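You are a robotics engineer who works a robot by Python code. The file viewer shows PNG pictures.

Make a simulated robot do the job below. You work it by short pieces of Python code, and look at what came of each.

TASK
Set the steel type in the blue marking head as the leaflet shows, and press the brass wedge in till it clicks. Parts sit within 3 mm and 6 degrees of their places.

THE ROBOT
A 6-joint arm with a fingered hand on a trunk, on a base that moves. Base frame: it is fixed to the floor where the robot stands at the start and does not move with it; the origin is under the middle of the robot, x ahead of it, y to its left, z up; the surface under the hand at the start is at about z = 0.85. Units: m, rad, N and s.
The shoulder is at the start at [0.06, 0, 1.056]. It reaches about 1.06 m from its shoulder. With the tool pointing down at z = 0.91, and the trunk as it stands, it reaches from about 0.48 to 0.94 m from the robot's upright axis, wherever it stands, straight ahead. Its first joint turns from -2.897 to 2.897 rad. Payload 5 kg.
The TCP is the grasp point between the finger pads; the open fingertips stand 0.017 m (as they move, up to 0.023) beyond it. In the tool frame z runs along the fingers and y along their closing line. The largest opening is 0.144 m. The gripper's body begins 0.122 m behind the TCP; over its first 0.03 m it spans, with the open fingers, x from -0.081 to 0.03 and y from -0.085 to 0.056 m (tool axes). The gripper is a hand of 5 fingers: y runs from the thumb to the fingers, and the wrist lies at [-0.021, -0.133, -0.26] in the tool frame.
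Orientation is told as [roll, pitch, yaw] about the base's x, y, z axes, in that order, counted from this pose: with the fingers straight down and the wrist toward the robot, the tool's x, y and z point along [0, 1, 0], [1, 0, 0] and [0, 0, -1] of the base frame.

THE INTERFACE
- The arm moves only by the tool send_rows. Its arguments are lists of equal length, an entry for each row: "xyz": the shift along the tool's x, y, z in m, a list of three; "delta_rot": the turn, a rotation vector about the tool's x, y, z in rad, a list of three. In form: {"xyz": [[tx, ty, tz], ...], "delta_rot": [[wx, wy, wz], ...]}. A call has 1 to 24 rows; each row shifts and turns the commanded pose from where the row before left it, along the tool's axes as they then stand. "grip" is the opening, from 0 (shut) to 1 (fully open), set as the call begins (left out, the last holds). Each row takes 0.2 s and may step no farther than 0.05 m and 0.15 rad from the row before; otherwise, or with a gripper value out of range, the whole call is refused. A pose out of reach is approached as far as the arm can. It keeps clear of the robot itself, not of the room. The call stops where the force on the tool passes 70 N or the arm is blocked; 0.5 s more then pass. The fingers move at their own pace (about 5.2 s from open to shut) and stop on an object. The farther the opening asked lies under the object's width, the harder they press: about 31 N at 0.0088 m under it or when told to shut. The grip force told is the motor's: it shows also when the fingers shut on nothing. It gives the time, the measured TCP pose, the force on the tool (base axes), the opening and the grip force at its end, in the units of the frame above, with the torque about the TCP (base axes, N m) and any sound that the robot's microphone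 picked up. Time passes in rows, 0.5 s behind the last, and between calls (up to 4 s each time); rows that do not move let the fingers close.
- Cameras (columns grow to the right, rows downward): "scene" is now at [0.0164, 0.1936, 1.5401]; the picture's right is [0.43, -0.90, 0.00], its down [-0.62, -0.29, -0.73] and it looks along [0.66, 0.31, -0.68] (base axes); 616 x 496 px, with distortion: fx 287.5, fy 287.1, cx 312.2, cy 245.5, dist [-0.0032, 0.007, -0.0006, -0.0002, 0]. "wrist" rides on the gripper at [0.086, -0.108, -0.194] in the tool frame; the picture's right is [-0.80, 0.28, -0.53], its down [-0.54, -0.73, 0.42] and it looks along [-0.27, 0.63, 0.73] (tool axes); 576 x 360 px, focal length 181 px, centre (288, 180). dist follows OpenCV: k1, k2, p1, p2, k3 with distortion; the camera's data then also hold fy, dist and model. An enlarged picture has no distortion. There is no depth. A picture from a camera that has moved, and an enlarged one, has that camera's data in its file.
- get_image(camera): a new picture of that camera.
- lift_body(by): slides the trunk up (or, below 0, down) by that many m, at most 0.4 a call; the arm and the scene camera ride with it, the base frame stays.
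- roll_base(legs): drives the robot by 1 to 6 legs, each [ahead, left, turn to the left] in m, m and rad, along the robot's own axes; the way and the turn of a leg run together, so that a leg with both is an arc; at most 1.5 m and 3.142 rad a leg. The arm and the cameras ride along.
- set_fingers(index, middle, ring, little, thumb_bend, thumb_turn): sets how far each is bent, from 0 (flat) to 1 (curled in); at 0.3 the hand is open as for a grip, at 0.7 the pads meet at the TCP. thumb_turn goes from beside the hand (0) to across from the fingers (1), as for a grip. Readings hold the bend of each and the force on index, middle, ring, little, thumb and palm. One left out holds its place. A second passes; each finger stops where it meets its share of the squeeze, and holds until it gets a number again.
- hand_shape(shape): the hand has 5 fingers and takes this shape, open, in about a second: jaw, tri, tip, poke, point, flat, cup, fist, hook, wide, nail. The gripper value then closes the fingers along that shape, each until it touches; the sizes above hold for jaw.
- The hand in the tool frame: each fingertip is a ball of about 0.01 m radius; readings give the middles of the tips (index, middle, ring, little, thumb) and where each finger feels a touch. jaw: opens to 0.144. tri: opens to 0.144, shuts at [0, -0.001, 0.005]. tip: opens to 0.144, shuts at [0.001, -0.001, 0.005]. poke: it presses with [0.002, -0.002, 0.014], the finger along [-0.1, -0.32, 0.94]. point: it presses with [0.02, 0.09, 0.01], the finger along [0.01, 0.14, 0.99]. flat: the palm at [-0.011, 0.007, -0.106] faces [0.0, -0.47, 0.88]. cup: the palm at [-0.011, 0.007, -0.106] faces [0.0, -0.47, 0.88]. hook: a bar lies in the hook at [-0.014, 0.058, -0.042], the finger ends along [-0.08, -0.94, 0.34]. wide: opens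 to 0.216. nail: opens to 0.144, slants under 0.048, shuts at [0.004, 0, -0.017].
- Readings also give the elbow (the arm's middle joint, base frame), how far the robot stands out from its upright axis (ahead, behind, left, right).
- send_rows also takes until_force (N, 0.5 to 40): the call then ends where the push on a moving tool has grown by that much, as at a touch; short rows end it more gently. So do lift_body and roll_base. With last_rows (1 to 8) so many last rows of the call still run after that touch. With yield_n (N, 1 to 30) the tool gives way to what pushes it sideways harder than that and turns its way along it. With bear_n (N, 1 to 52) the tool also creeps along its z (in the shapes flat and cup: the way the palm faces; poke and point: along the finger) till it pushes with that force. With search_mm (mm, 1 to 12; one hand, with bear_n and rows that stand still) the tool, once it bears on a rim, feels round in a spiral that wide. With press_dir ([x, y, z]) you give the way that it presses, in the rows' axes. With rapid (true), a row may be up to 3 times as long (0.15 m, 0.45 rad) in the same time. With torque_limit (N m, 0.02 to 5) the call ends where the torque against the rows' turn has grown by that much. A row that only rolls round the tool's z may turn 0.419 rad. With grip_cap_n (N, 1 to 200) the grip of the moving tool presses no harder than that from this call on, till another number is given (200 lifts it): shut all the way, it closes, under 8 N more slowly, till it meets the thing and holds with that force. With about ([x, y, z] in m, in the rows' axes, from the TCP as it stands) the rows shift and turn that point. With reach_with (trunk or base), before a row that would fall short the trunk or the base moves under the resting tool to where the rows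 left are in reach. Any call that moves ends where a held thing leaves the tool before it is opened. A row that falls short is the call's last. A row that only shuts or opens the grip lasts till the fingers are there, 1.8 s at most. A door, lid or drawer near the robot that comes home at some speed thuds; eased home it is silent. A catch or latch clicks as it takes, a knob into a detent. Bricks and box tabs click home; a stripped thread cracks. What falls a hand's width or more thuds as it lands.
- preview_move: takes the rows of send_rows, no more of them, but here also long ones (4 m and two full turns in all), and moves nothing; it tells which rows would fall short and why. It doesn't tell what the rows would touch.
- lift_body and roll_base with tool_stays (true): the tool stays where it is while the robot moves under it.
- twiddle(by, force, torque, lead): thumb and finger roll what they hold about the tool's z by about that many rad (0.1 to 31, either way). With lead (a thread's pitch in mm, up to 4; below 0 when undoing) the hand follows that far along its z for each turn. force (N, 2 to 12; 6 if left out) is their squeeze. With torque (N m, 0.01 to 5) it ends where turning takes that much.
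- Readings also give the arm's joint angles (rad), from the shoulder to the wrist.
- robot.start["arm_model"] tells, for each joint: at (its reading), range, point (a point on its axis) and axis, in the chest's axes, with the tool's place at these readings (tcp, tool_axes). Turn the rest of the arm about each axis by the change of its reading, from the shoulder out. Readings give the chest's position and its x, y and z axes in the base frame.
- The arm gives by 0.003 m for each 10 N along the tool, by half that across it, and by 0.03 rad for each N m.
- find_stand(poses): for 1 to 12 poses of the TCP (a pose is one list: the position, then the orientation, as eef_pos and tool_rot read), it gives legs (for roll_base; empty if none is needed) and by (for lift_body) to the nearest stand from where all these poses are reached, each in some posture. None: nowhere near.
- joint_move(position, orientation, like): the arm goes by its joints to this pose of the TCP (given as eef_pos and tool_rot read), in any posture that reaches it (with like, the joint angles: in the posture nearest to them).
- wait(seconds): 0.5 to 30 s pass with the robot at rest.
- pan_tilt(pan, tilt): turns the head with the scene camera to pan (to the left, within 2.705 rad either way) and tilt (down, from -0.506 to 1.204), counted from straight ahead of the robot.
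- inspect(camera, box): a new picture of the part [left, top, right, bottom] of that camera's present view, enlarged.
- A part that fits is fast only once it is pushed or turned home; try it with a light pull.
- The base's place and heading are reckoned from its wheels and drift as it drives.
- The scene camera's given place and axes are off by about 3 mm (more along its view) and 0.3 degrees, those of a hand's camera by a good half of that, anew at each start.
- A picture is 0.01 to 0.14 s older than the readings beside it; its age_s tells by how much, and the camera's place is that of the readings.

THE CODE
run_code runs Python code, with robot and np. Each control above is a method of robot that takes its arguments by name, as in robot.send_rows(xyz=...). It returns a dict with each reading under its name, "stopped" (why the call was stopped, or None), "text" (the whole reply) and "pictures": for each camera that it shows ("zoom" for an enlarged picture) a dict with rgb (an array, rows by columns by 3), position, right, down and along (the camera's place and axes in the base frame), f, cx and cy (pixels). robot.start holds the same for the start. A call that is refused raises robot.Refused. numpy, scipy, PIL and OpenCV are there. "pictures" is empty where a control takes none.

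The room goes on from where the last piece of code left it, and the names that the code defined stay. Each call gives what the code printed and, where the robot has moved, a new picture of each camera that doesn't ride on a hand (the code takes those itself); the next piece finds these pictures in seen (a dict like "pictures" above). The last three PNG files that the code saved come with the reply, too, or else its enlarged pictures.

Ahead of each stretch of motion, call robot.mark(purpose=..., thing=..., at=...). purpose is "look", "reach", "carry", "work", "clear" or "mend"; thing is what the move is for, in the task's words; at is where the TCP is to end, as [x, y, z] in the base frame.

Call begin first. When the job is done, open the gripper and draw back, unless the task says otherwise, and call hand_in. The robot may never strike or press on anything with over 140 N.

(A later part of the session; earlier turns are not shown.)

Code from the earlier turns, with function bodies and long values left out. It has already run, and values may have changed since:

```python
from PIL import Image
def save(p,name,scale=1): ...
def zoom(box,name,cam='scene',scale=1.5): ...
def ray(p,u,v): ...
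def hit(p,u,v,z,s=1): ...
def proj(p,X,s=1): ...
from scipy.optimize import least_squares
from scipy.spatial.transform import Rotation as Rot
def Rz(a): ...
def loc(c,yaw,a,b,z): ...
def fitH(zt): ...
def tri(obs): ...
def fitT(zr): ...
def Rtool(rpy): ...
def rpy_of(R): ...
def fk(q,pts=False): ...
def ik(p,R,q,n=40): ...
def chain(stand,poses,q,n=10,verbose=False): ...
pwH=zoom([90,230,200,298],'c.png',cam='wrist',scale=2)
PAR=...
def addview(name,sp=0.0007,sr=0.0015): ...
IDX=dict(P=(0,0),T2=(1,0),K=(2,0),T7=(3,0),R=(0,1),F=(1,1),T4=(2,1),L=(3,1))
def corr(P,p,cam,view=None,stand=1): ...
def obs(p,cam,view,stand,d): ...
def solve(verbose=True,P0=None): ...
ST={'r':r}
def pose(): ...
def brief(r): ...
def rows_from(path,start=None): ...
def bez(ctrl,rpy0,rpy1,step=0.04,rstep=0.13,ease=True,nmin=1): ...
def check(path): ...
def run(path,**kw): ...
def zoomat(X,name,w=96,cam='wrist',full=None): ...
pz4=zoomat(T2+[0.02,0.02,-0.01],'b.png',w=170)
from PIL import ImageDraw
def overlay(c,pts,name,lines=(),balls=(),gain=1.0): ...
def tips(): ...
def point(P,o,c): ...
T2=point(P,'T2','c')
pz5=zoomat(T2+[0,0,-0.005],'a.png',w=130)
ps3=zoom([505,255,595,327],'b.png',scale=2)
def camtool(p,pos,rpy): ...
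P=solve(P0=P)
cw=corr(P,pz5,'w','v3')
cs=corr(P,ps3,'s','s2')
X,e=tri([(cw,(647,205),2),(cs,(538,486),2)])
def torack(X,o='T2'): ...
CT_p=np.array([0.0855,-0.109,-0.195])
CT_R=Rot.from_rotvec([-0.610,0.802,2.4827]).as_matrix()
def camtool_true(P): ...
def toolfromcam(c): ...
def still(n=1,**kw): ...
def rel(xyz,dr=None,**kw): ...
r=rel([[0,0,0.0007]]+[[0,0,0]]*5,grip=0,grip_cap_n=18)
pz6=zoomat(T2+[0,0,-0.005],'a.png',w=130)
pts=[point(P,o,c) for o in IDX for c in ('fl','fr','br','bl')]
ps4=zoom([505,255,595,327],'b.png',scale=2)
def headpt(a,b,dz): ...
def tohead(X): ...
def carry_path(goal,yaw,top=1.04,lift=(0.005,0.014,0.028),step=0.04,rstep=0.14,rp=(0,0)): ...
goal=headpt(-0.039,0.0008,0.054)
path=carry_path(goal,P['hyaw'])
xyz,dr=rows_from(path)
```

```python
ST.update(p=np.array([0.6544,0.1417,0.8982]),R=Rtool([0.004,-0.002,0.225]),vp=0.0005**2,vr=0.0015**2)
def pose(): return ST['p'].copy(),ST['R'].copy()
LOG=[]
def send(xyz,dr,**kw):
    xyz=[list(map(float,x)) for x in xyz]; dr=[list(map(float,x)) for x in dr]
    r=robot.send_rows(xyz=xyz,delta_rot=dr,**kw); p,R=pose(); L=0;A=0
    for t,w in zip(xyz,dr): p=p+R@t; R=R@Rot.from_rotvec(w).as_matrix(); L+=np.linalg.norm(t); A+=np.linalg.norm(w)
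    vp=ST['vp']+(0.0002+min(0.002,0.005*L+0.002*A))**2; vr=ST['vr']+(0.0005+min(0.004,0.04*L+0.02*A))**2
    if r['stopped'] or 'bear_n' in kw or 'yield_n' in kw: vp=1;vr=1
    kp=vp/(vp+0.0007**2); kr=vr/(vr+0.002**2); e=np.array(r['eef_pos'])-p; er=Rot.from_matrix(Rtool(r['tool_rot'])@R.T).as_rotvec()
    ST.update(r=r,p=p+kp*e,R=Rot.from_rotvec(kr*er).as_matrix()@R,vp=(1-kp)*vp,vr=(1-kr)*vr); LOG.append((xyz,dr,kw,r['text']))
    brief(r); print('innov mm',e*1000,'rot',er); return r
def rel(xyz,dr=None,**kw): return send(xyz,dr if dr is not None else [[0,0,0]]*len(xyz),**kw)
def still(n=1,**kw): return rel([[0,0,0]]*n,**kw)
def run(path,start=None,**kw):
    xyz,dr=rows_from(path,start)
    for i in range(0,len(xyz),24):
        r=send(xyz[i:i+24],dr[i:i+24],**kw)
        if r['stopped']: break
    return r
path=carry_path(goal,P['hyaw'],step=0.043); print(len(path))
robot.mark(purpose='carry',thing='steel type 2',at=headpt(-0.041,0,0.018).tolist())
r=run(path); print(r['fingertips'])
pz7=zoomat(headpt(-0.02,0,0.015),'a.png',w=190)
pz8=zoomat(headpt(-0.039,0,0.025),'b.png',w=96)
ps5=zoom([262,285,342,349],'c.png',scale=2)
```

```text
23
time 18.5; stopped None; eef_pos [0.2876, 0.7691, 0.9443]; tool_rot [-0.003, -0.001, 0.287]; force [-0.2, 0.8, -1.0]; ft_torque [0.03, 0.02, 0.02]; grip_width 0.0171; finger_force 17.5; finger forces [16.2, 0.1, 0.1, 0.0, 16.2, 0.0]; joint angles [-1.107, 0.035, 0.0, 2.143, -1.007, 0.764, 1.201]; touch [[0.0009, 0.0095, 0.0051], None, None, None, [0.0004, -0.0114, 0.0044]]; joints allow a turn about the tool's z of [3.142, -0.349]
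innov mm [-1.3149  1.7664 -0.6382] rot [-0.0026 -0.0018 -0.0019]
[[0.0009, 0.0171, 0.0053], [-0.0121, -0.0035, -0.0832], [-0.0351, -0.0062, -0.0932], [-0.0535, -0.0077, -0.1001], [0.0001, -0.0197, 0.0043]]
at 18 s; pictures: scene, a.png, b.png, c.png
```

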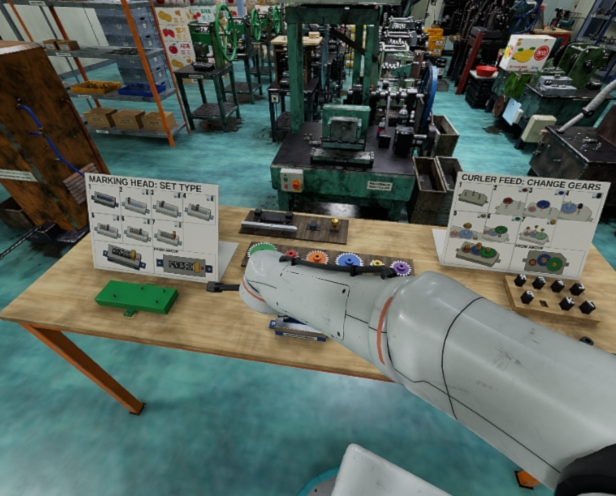

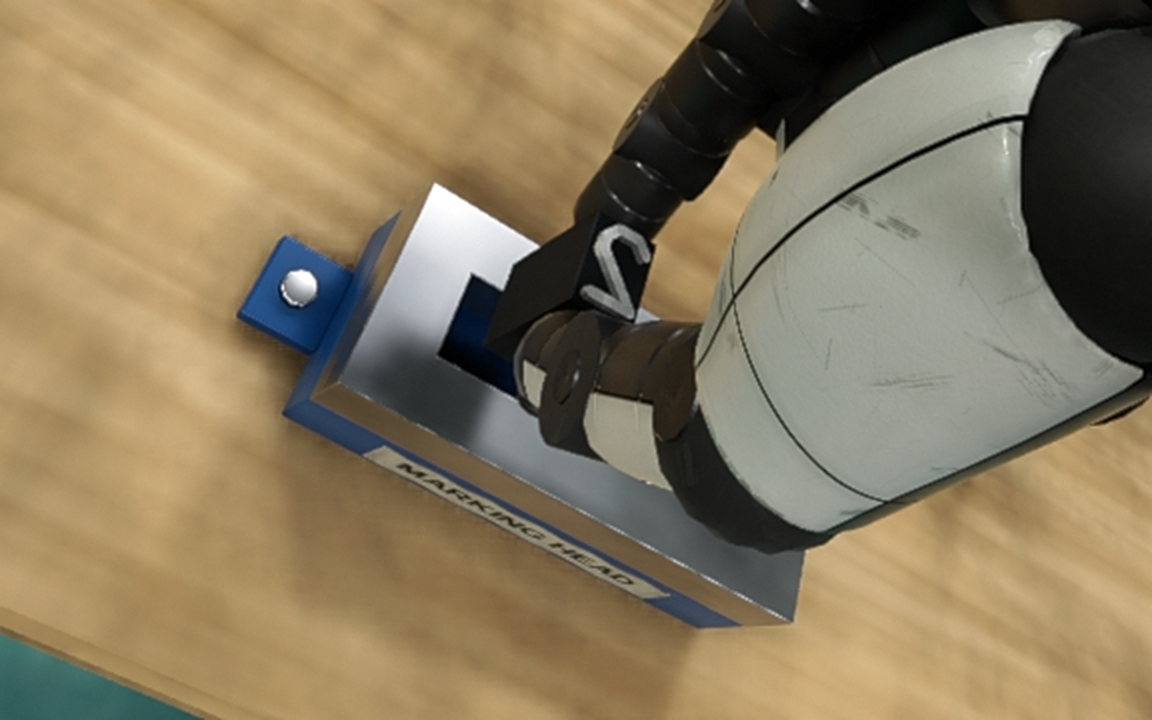

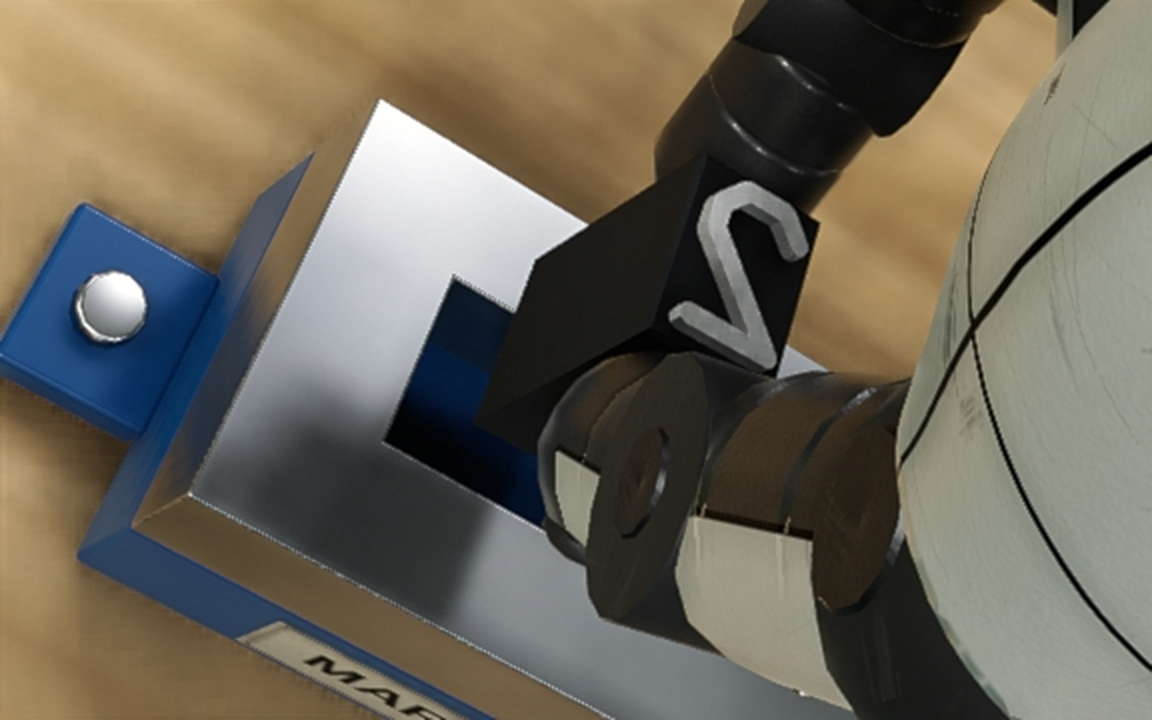

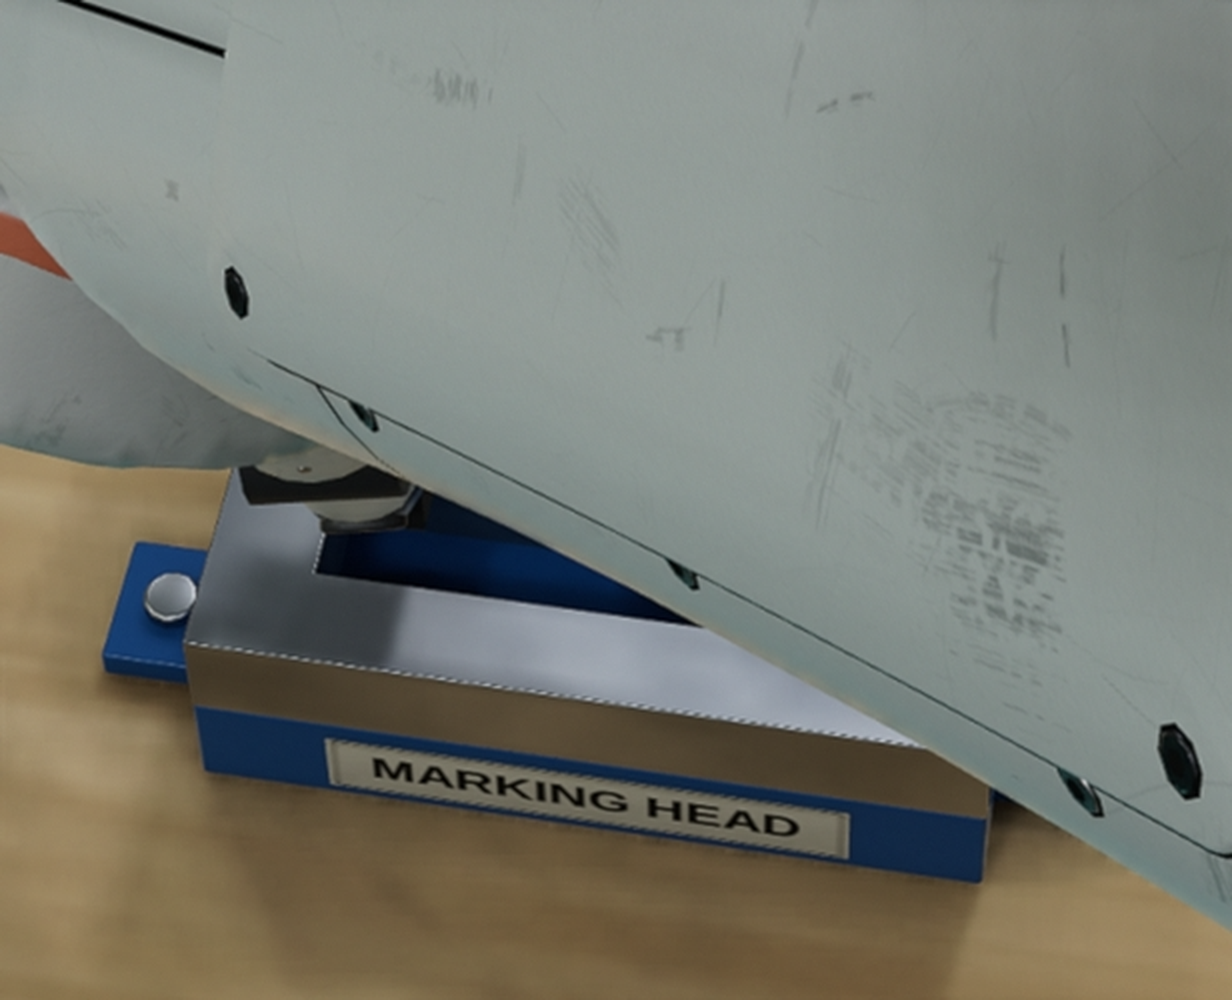

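```python
obs(pz7,'w','v4',1,{'head.bl':(436,182),'head.fl':(338,383),'head.fr':(794,622),'headfoot.fl':(282,413),'headfoot.fr':(700,629),'slot.bl':(471,272),'slot.fl':(437,356)})
obs(pz8,'w','v4',1,{'head.bl':(381,98),'head.fl':(190,493),'headfoot.fl':(77,555),'headfoot.bl':(257,197),'slot.bl':(453,275),'slot.fl':(383,442)})
for i in range(3): PAR['v4r%d'%i]=(0,0.002)
P=solve(P0=P)
def crop(p,box,name,k=3,gain=0.5):
    im=Image.fromarray((255*(p['rgb']/255.)**gain).astype(np.uint8)); im=im.resize((im.width*2*k,im.height*2*k),Image.BICUBIC).crop([b*k for b in box]); d=ImageDraw.Draw(im)
    for u in range(-(-box[0]//50)*50,box[2],50): d.line([((u-box[0]+.5)*k,0),((u-box[0]+.5)*k,8)],fill='yellow'); d.text(((u-box[0])*k+3,8),str(u),fill='yellow')
    for v in range(-(-box[1]//50)*50,box[3],50): d.line([(0,(v-box[1]+.5)*k),(8,(v-box[1]+.5)*k)],fill='yellow'); d.text((10,(v-box[1])*k),str(v),fill='yellow')
    im.save(name)
crop(pz8,[440,130,860,480],'a.png')
c8=corr(P,pz8,'w','v4'); tp,tR=toolfromcam(c8); print(tp,rpy_of(tR),tohead(tp),tohead(pose()[0]))
```

```text
cost 118.2 [2.3, 2.2, 1.5, 2.7, 1.2, 1.7, 2.1, 4.0, 1.6, 2.0, 0.5, 7.1, 3.8, 1.4, 2.2]
zt 0.8493(1.2), hx 0.2989(1.3), hy 0.7306(1.1), hyaw 0.2883(1.4), hL 0.1353(0.2), hW 0.0552(0.1), hH 0.0416(0.2), sL 0.0981(0.2), sW 0.0232(0.1), rx 0.6433(1.1), ry 0.1901(0.9), ryaw 0.2233(1.4), pa 0.0499(0.1), pb 0.0637(0.1), wa 0.0158(0.1), wb 0.0216(0.1), tH 0.0513(0.2), rH 0.0213(0.2), rL 0.2090(0.3), rW 0.1184(0.3), wx 0.4379(1.3), wy 0.5997(1.0), wyaw 0.0660(2.8), wA 0.0160(0.1), wB 0.0319(0.1), wH 0.0595(0.3), wf 0.0035(0.4), wbb 0.0221(0.2), ox 0.0032(0.9), oy -0.0081(1.0), oyaw -0.0000(1.2), fw 0.0026(2.0), fs -0.0014(2.3), wp0 -0.0025(1.0), wr0 -0.0027(1.5), sp0 0.0028(1.5), sr0 -0.0019(1.4), wp1 0.0013(1.0), wr1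 -0.0003(1.4), sp1 -0.0027(1.4), sr1 0.0053(1.4), wp2 0.0032(1.5), wr2 -0.0003(1.4), sp2 -0.0068(2.3), sr2 0.0005(1.1)
[0.2875 0.767  0.9454] [-0.0037  0.0015  0.2851] [-38.1714  -0.6369  54.4686] [-39.921    0.1296  53.44  ]
at 18 s; pictures: a.png
```

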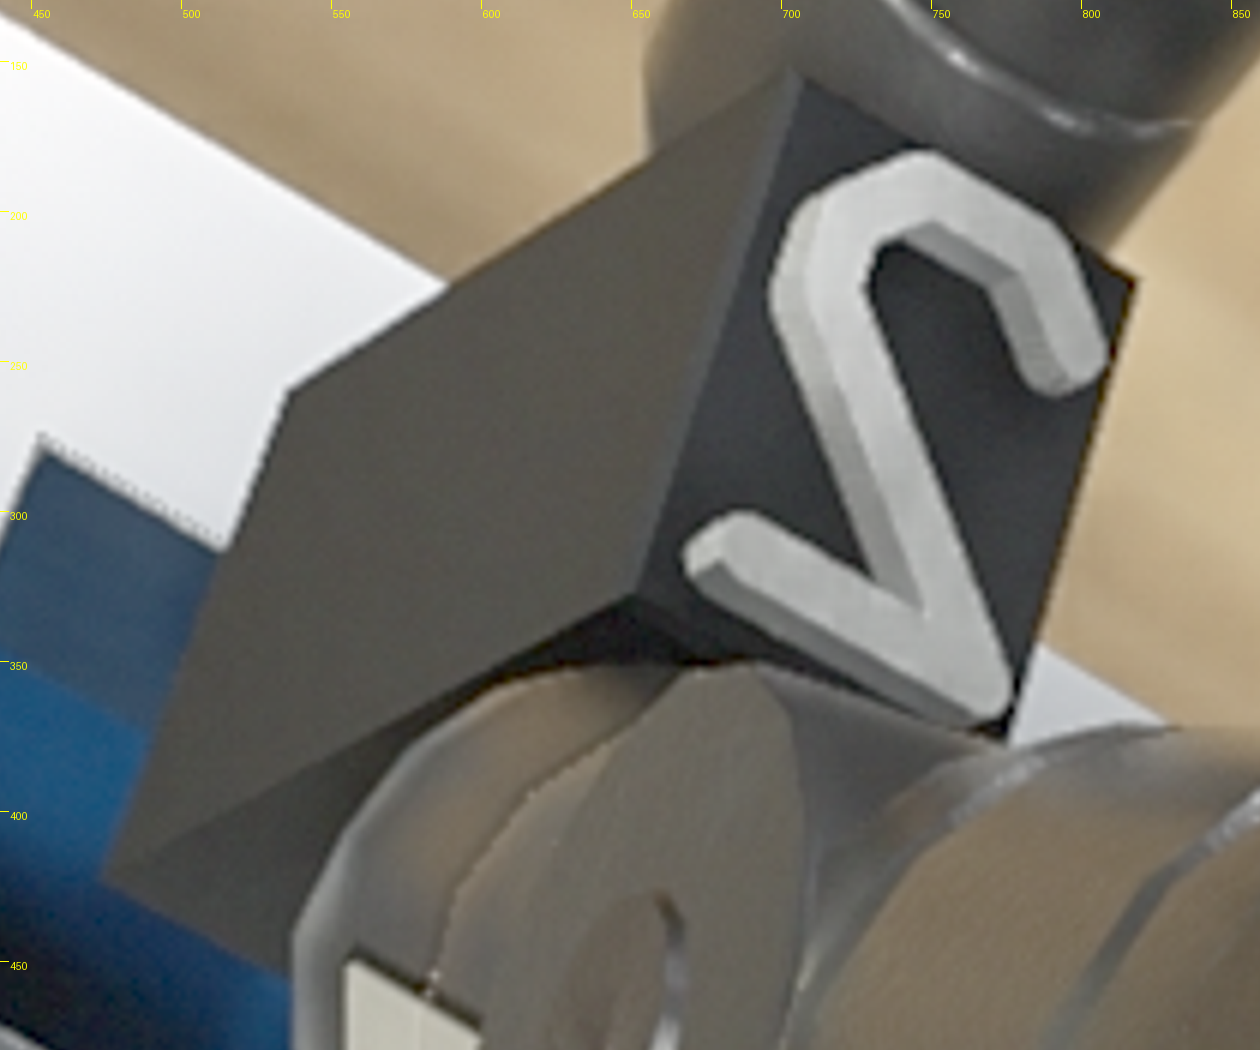

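```python
def pnp(views,sp=0.001,sr=0.002):
    # views: list of (picture, {name or xyz: uv}); all from one camera pose. returns dict of view offsets
    def mk(x):
        Q=dict(P); Q.update({'Xp%d'%i:x[i] for i in range(3)}); Q.update({'Xr%d'%i:x[3+i] for i in range(3)}); return Q
    def e(x):
        Q=mk(x); return np.concatenate([(proj(corr(Q,p,'w','X'),[point(P,*k.split('.')) for k in d],2)-list(d.values())).ravel() for p,d in views])
    s=least_squares(lambda x:np.r_[e(x)/1.2,x[:3]/sp,x[3:]/sr],np.zeros(6),x_scale=0.001); print('pnp',s.x*1000,'max',np.abs(e(s.x)).max().round(1))
    Q=mk(s.x); return lambda p:corr(Q,p,'w','X')
f6=pnp([(pz6,{'P.bl':(289,78),'P.br':(385,137),'P.fr':(323,263),'P.fl':(221,203),'holeP.fl':(137,276),'holeP.fr':(246,339),'holeT2.fl':(427,442),'holeF.fl':(559,118)})])
tp6,tR6=toolfromcam(f6(pz6)); print('type top in tool at grasp',tR6.T@(point(P,'T2','c')-tp6)*1000,rpy_of(tR6))
# held corners in tool frame: l=+x, b=+y
HC=dict(bl=(1,1),br=(-1,1),fl=(1,-1),fr=(-1,-1))
def heldfit(c,d,prior,h=(0.04,0.005),size=(0.016,0.022),sd=(0.001,0.0006,0.0005,0.02,0.04,0.04)):
    tp,tR=toolfromcam(c)
    def W(x,k):
        lv,cn=k.split('.'); sx,sy=HC[cn] if cn!='c' else (0,0)
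        return tp+tR@(x[:3]+Rot.from_rotvec(x[3:6]).as_matrix()@np.array([sx*size[0]/2,sy*size[1]/2,0 if lv=='t' else x[6]]))
    def e(x): return (proj(c,[W(x,k) for k in d],2)-list(d.values())).ravel()
    m=np.r_[prior,0,0,0,h[0]]
    s=least_squares(lambda x:np.r_[e(x)/1.0,(x-m)/np.r_[sd,h[1]]],m,x_scale=0.001); x=s.x
    print('in tool mm',x[:3]*1000,'rot',x[3:6],'h',x[6].round(4),'max',np.abs(e(x)).max().round(1),'sd',np.sqrt(np.diag(np.linalg.inv(s.jac.T@s.jac)))*1000)
    Ro=tR@Rot.from_rotvec(x[3:6]).as_matrix()
    print('top',tohead(W(x,'t.c')),'bottom',tohead(W(x,'b.c')),'rpy in head',rpy_of(Rz(-P['hyaw'])@Ro))
    return dict(tp=tp,tR=tR,top=W(x,'t.c'),bot=W(x,'b.c'),Ro=Ro,x=x)
hf=heldfit(c8,{'t.bl':(704,152.3),'t.br':(820,222.3),'t.fl':(649.7,327.7),'b.bl':(535.3,260.3),'b.fl':(473.7,422)},tR6.T@(point(P,'T2','c')-tp6))
```

```text
pnp [ 1.3172 -0.2075  0.2466  0.0897 -0.6349  0.128 ] max 2.7
type top in tool at grasp [ 0.0419  0.0236 -2.1106] [ 0.0021 -0.0039  0.224 ]
in tool mm [-0.3712  1.073  -2.079 ] rot [ 0.0439  0.0133 -0.018 ] h 0.0376 max 1.2 sd [0.1924 0.2511 0.4153 6.8663 5.2057 4.326  0.5017]
top [-37.8045   0.4381  56.5474] bottom [-38.1553  -1.2719  18.9441] rpy in head [0.01   0.0453 0.0149]
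at 18 s; pictures: none, as the robot has not moved
```

```python
def align_rows(hf,a,b,z,flip=False,n=3,early=1.0):
    Rg=Rtool([0,0,P['hyaw']-(np.pi if flip else 0)]); dR=Rg@hf['Ro'].T; rv=Rot.from_matrix(dR).as_rotvec(); g=headpt(a,b,z); path=[]
    for k in range(1,n+1):
        f=k/n; fl=min(1,f*early); D=Rot.from_rotvec(rv*fl).as_matrix(); bot=hf['bot']+(g-hf['bot'])*np.array([fl,fl,f])
        path.append((bot+D@(hf['tp']-hf['bot']),D@hf['tR']))
    return rows_from(path,(hf['tp'],hf['tR']))
xyz,dr=align_rows(hf,-0.0397,0,0.005,n=3,early=1.5)
r=send(xyz,dr)
pz9=zoomat(headpt(-0.02,0,0.008),'a.png',w=190)
BOX=[int(round(x)) for x in (288-pz8['cx']/6,180-pz8['cy']/6)]; BOX=BOX+[BOX[0]+96,BOX[1]+60]; print(BOX,pz8['cx'],pz8['cy'])
pz10=zoom(BOX,'b.png',cam='wrist',scale=2); crop(pz10,[440,130,860,480],'c.png')
```

```text
time 20.2; stopped None; eef_pos [0.288, 0.7692, 0.932]; tool_rot [-0.012, -0.042, 0.279]; force [0.2, -0.1, -1.5]; ft_torque [0.04, -0.03, -0.02]; grip_width 0.0171; finger_force 17.8; finger forces [15.9, 0.0, 0.0, 0.0, 15.9, 0.0]; joint angles [-1.133, 0.054, 0.0, 2.176, -1.127, 0.752, 1.349]; touch [[0.001, 0.0099, 0.0042], None, None, None, [0.001, -0.0116, 0.0049]]; joints allow a turn about the tool's z of [3.142, -0.349]
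innov mm [ 1.1225 -1.4844  1.5961] rot [-0.0015  0.0041  0.0062]
[226, 194, 322, 254] 372.0 -84.0
at 20 s; pictures: scene, a.png, b.png, c.png
```

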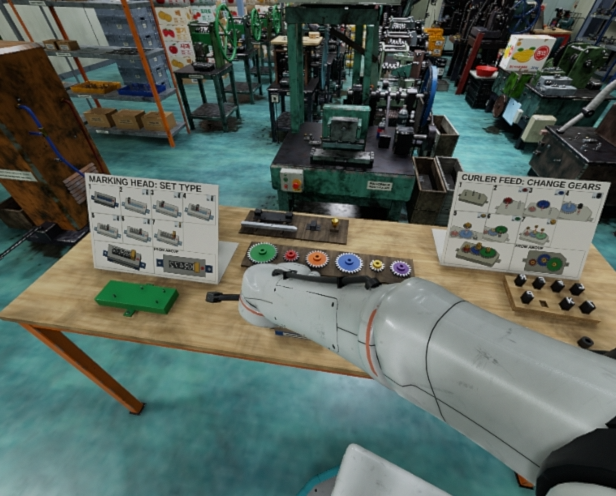

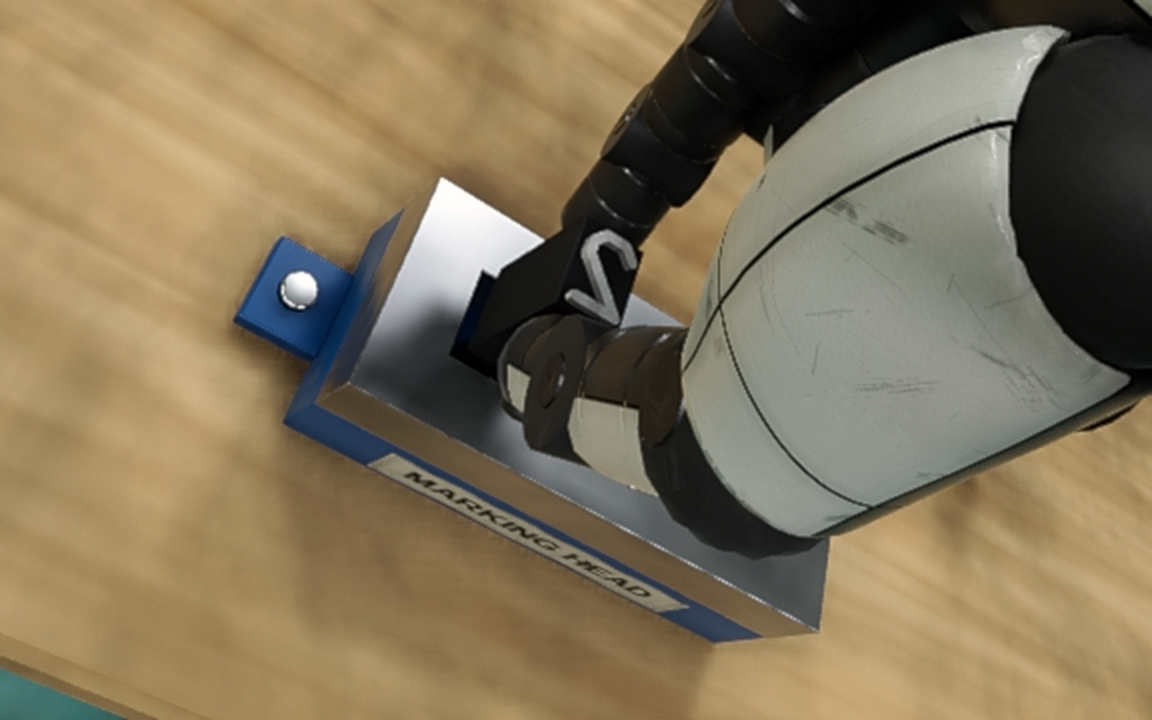

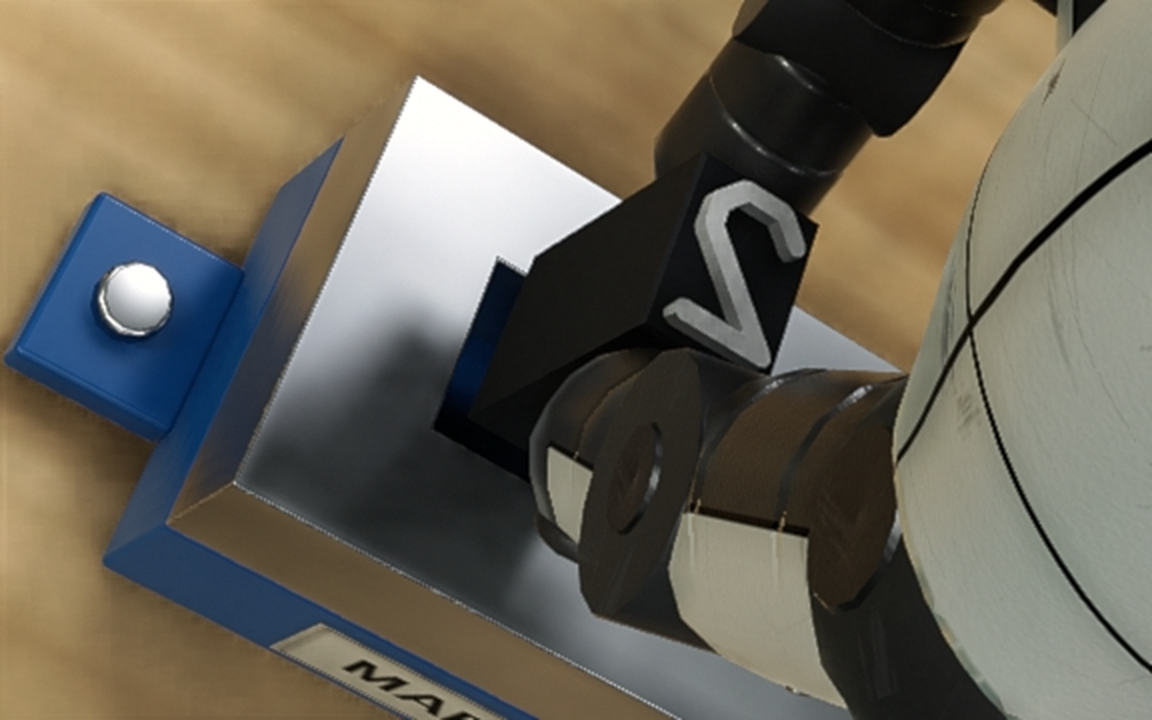

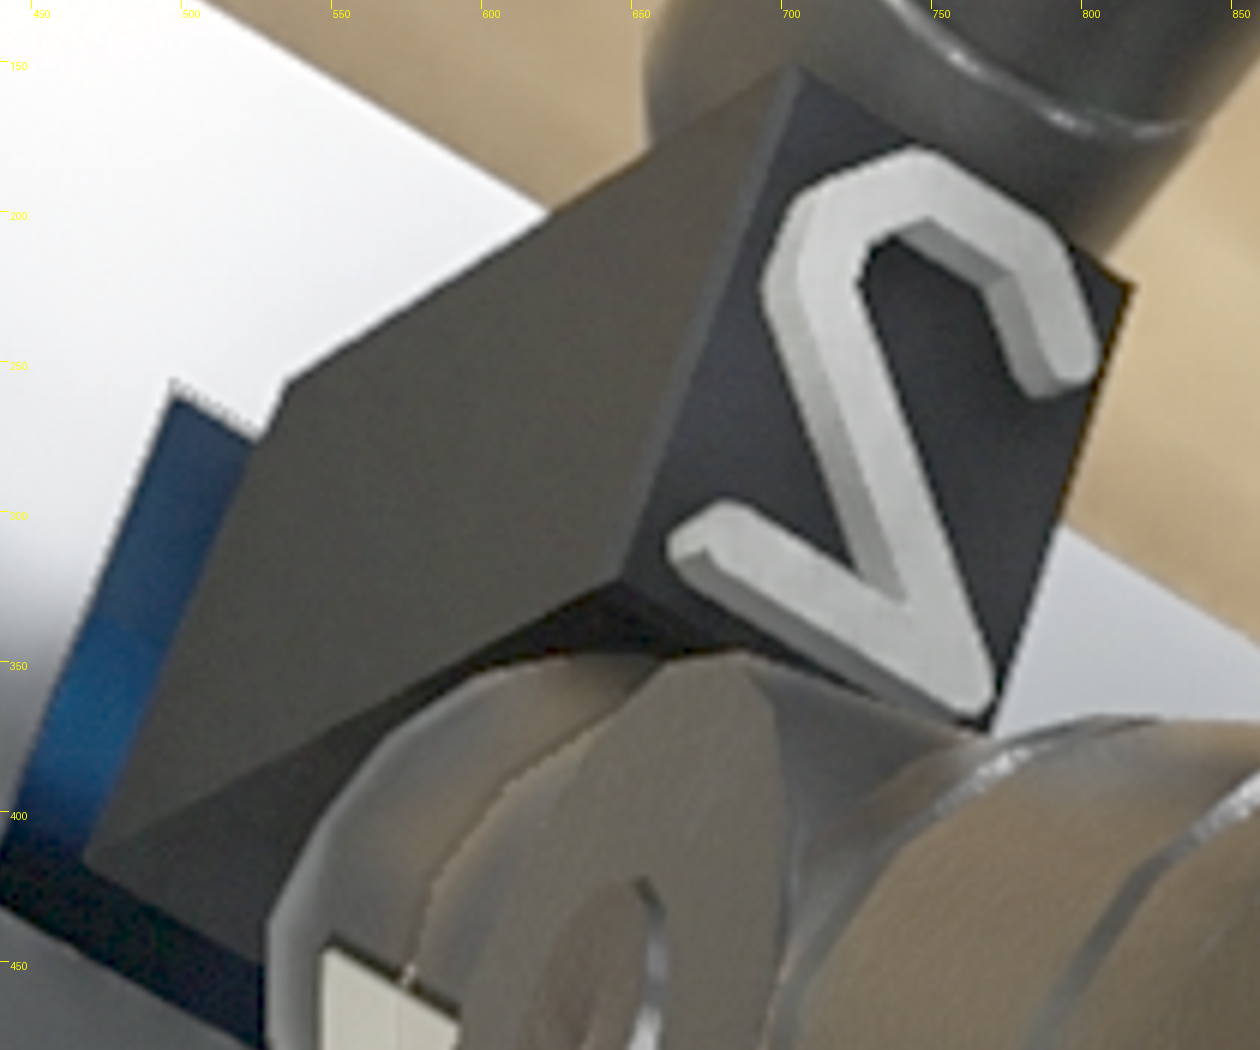

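```python
def cc(x,y,box=(440,130),k=3): return (box[0]+(x+0.5)/k-0.5,box[1]+(y+0.5)/k-0.5)
f=pnp([(pz9,{'head.bl':(442,176),'head.fl':(348,381),'head.fr':(820,632),'headfoot.fl':(283,423),'headfoot.fr':(717,643),'slot.bl':(482,269),'slot.fl':(449,355)}),
       (pz10,{'head.bl':(417,74),'head.fl':(234,482),'headfoot.fl':(103,563),'headfoot.bl':(280,190),'slot.bl':(497,256),'slot.fl':(431,428)})])
hf=heldfit(f(pz10),{'t.bl':cc(790,64),'t.br':cc(1137,286),'t.fl':cc(613,579),'b.bl':cc(286,384),'b.fl':cc(84,859)},[0,0.0009,-0.0021],h=(0.0376,0.0005))
print(ST['r']['fingertips'],rpy_of(hf['tR']))
```

```text
pnp [ 0.0224 -0.9187  1.236   2.833  -0.4935  1.0742] max 3.3
in tool mm [-0.0583  1.1337 -1.7576] rot [0.0421 0.0164 0.014 ] h 0.0376 max 1.4 sd [0.1811 0.2362 0.3949 5.3618 4.2337 4.2631 0.3545]
top [-38.3037   0.6186  41.5501] bottom [-38.5106   0.6233   3.9491] rpy in head [ 0.0055  0.     -0.0251]
[[0.0009, 0.0171, 0.0053], [-0.0121, -0.0035, -0.0832], [-0.0351, -0.0062, -0.0932], [-0.0535, -0.0077, -0.1001], [0.0009, -0.02, 0.0041]] [-0.0112 -0.0421  0.2773]
at 20 s; pictures: none, as the robot has not moved
```

```python
def insert_rows(hf,wps,flip=False,rot=1.0):
    Rg=Rtool([0,0,P['hyaw']-(np.pi if flip else 0)]); D=Rot.from_rotvec(rot*Rot.from_matrix(Rg@hf['Ro'].T).as_rotvec()).as_matrix()
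    path=[(headpt(*(np.array(w)/1000))+D@(hf['tp']-hf['bot']),D@hf['tR']) for w in wps]
    return rows_from(path,(hf['tp'],hf['tR']))
xyz,dr=insert_rows(hf,[(-39.6,0,3.3),(-39.6,0,1.5),(-39.6,0,-1),(-39.6,0,-4),(-39.7,0,-8),(-40,0,-12),(-40.3,0,-15),(-40.4,0,-16)])
r=send(xyz,dr,until_force=3)
WIDE=[186,168,376,287]
def look(g=0.5):
    a=zoom(WIDE,'a.png',cam='wrist',scale=2); b=zoom(BOX,'b.png',cam='wrist',scale=2); crop(b,[440,130,860,480],'c.png',gain=g); return a,b
za,zb=look()
```

```text
time 21.4; stopped stopped in row 4: the force on the tool changed by as much as was asked; the commanded pose now lies on the row's line, as far along as the tool got; eef_pos [0.2868, 0.771, 0.9277]; tool_rot [-0.015, -0.039, 0.295]; force [0.3, -0.2, -1.0]; ft_torque [-0.01, -0.01, -0.03]; grip_width 0.0171; finger_force 17.5; finger forces [15.9, 0.1, 0.0, 0.1, 15.8, 0.0]; joint angles [-1.129, 0.054, 0.0, 2.182, -1.126, 0.735, 1.342]; touch [[0.0012, 0.0096, 0.0051], None, None, None, [0.001, -0.0123, 0.0042]]; joints allow a turn about the tool's z of [3.142, -0.349]; stopped in row 4 the force on the tool changed by as much as was asked; the commanded pose now lies on the row's line, as far along as the tool got
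innov mm [ 0.4607 -0.6722 16.3802] rot [ 0.001   0.0049 -0.0071]
at 21 s; pictures: scene, a.png, b.png, c.png
```

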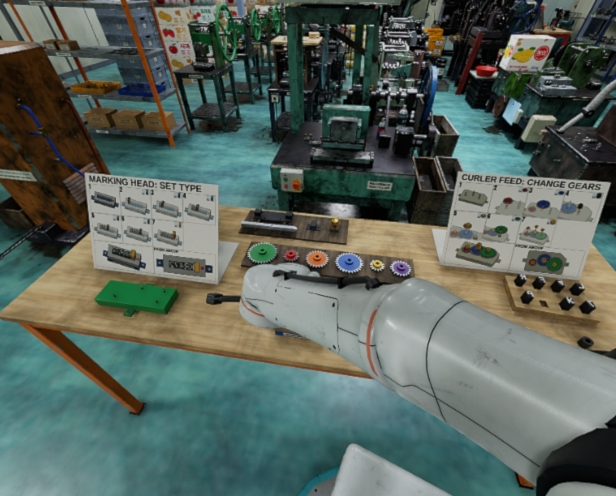

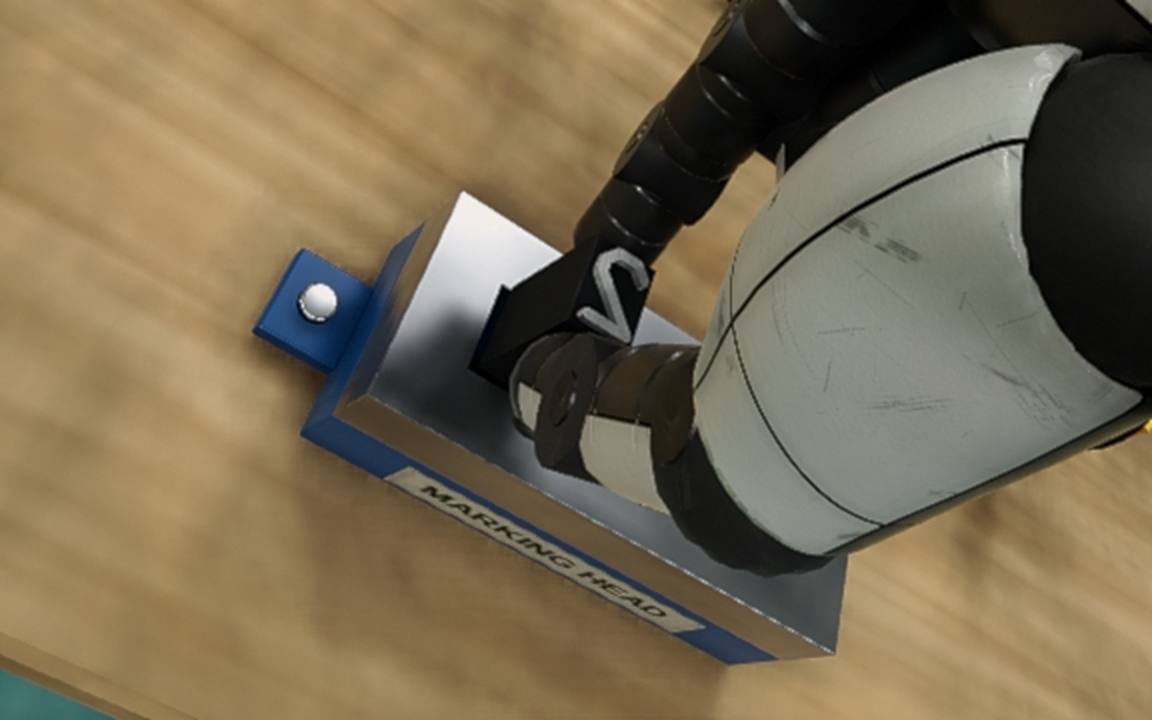

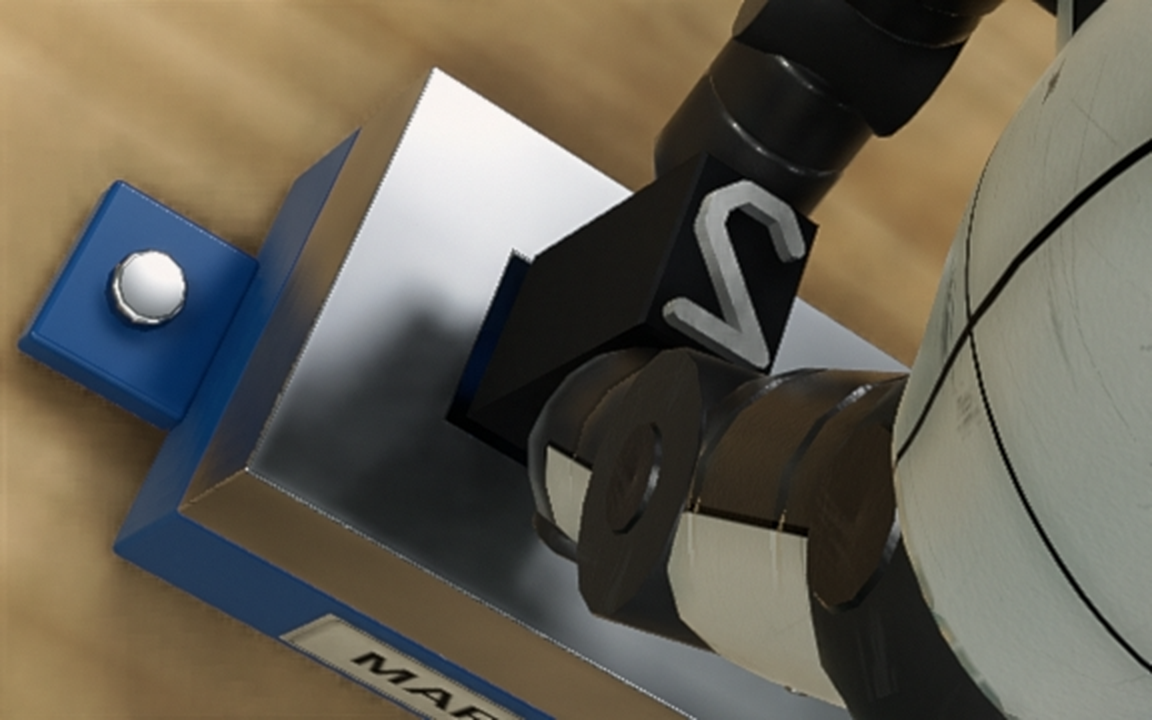

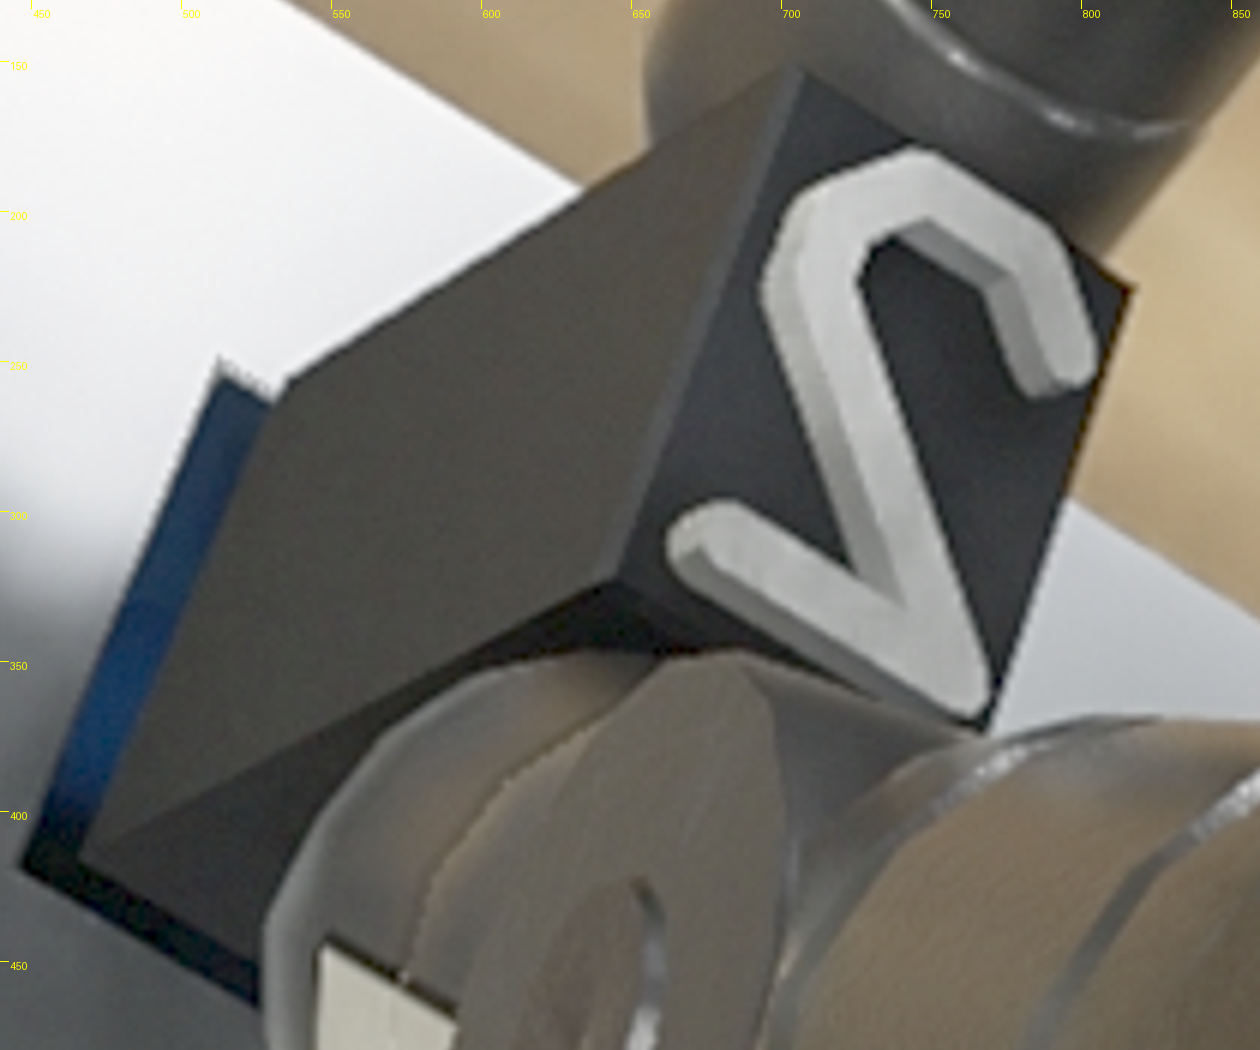

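```python
f=pnp([(za,{'head.bl':(463,190),'head.fl':(365,392),'head.fr':(836,654),'headfoot.fl':(300,435),'headfoot.fr':(730,665),'slot.bl':(502,283),'slot.fl':(469,368)}),
       (zb,{'head.bl':(435,66),'head.fl':(246,468),'headfoot.fl':(113,550),'headfoot.bl':(294,180),'slot.bl':cc(218,356),'slot.fl':cc(14,868)})])
hf=heldfit(f(zb),{'t.bl':cc(793,64),'t.br':cc(1138,288),'t.fl':cc(610,578),'b.bl':cc(286,382),'b.fl':cc(79,857)},[0,0.0009,-0.0021],h=(0.0376,0.0005))
print(ST['r']['fingertips'],rpy_of(hf['tR']))
```

```text
pnp [ 0.2728 -1.6522  0.6472  0.448  -0.6549  0.8655] max 3.2
in tool mm [-0.0029  1.0388 -1.8513] rot [0.0392 0.0174 0.0206] h 0.0378 max 1.3 sd [0.181  0.236  0.3946 5.3474 4.2187 4.2567 0.3563]
top [-39.1289  -0.2162  40.0086] bottom [-39.2469  -0.1479   2.2403] rpy in head [ 0.0032 -0.0018 -0.0147]
[[0.0009, 0.0171, 0.0053], [-0.0121, -0.0035, -0.0832], [-0.0351, -0.0062, -0.0932], [-0.0535, -0.0077, -0.1001], [0.0009, -0.02, 0.0041]] [-0.0147 -0.0408  0.2944]
at 21 s; pictures: none, as the robot has not moved
```

```python
xyz,dr=insert_rows(hf,[(-39.7,-0.85,2.0),(-39.9,-0.85,0.5),(-39.9,-0.85,-1.5),(-40,-0.85,-4),(-40.2,-0.85,-8),(-40.5,-0.85,-12),(-40.8,-0.85,-14)])
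r=send(xyz+[[0,0,0]]*3,dr+[[0,0,0]]*3,until_force=5)
za,zb=look()
```

```text
time 23.5; stopped None; eef_pos [0.286, 0.7709, 0.9125]; tool_rot [-0.022, -0.04, 0.316]; force [-0.2, -0.3, -2.2]; ft_torque [0.0, 0.01, 0.01]; grip_width 0.017; finger_force 18.0; finger forces [16.1, 0.0, 0.0, 0.0, 16.3, 0.0]; joint angles [-1.133, 0.082, 0.0, 2.194, -1.166, 0.705, 1.393]; mean force [-0.34, -0.07, -1.09]; touch [[0.0006, 0.0101, 0.005], None, None, None, [0.0008, -0.0115, 0.0039]]; joints allow a turn about the tool's z of [3.142, -0.349]
innov mm [ 0.3072 -1.4879  1.0376] rot [-0.0028 -0.0039  0.006 ]
at 24 s; pictures: scene, a.png, b.png, c.png
```

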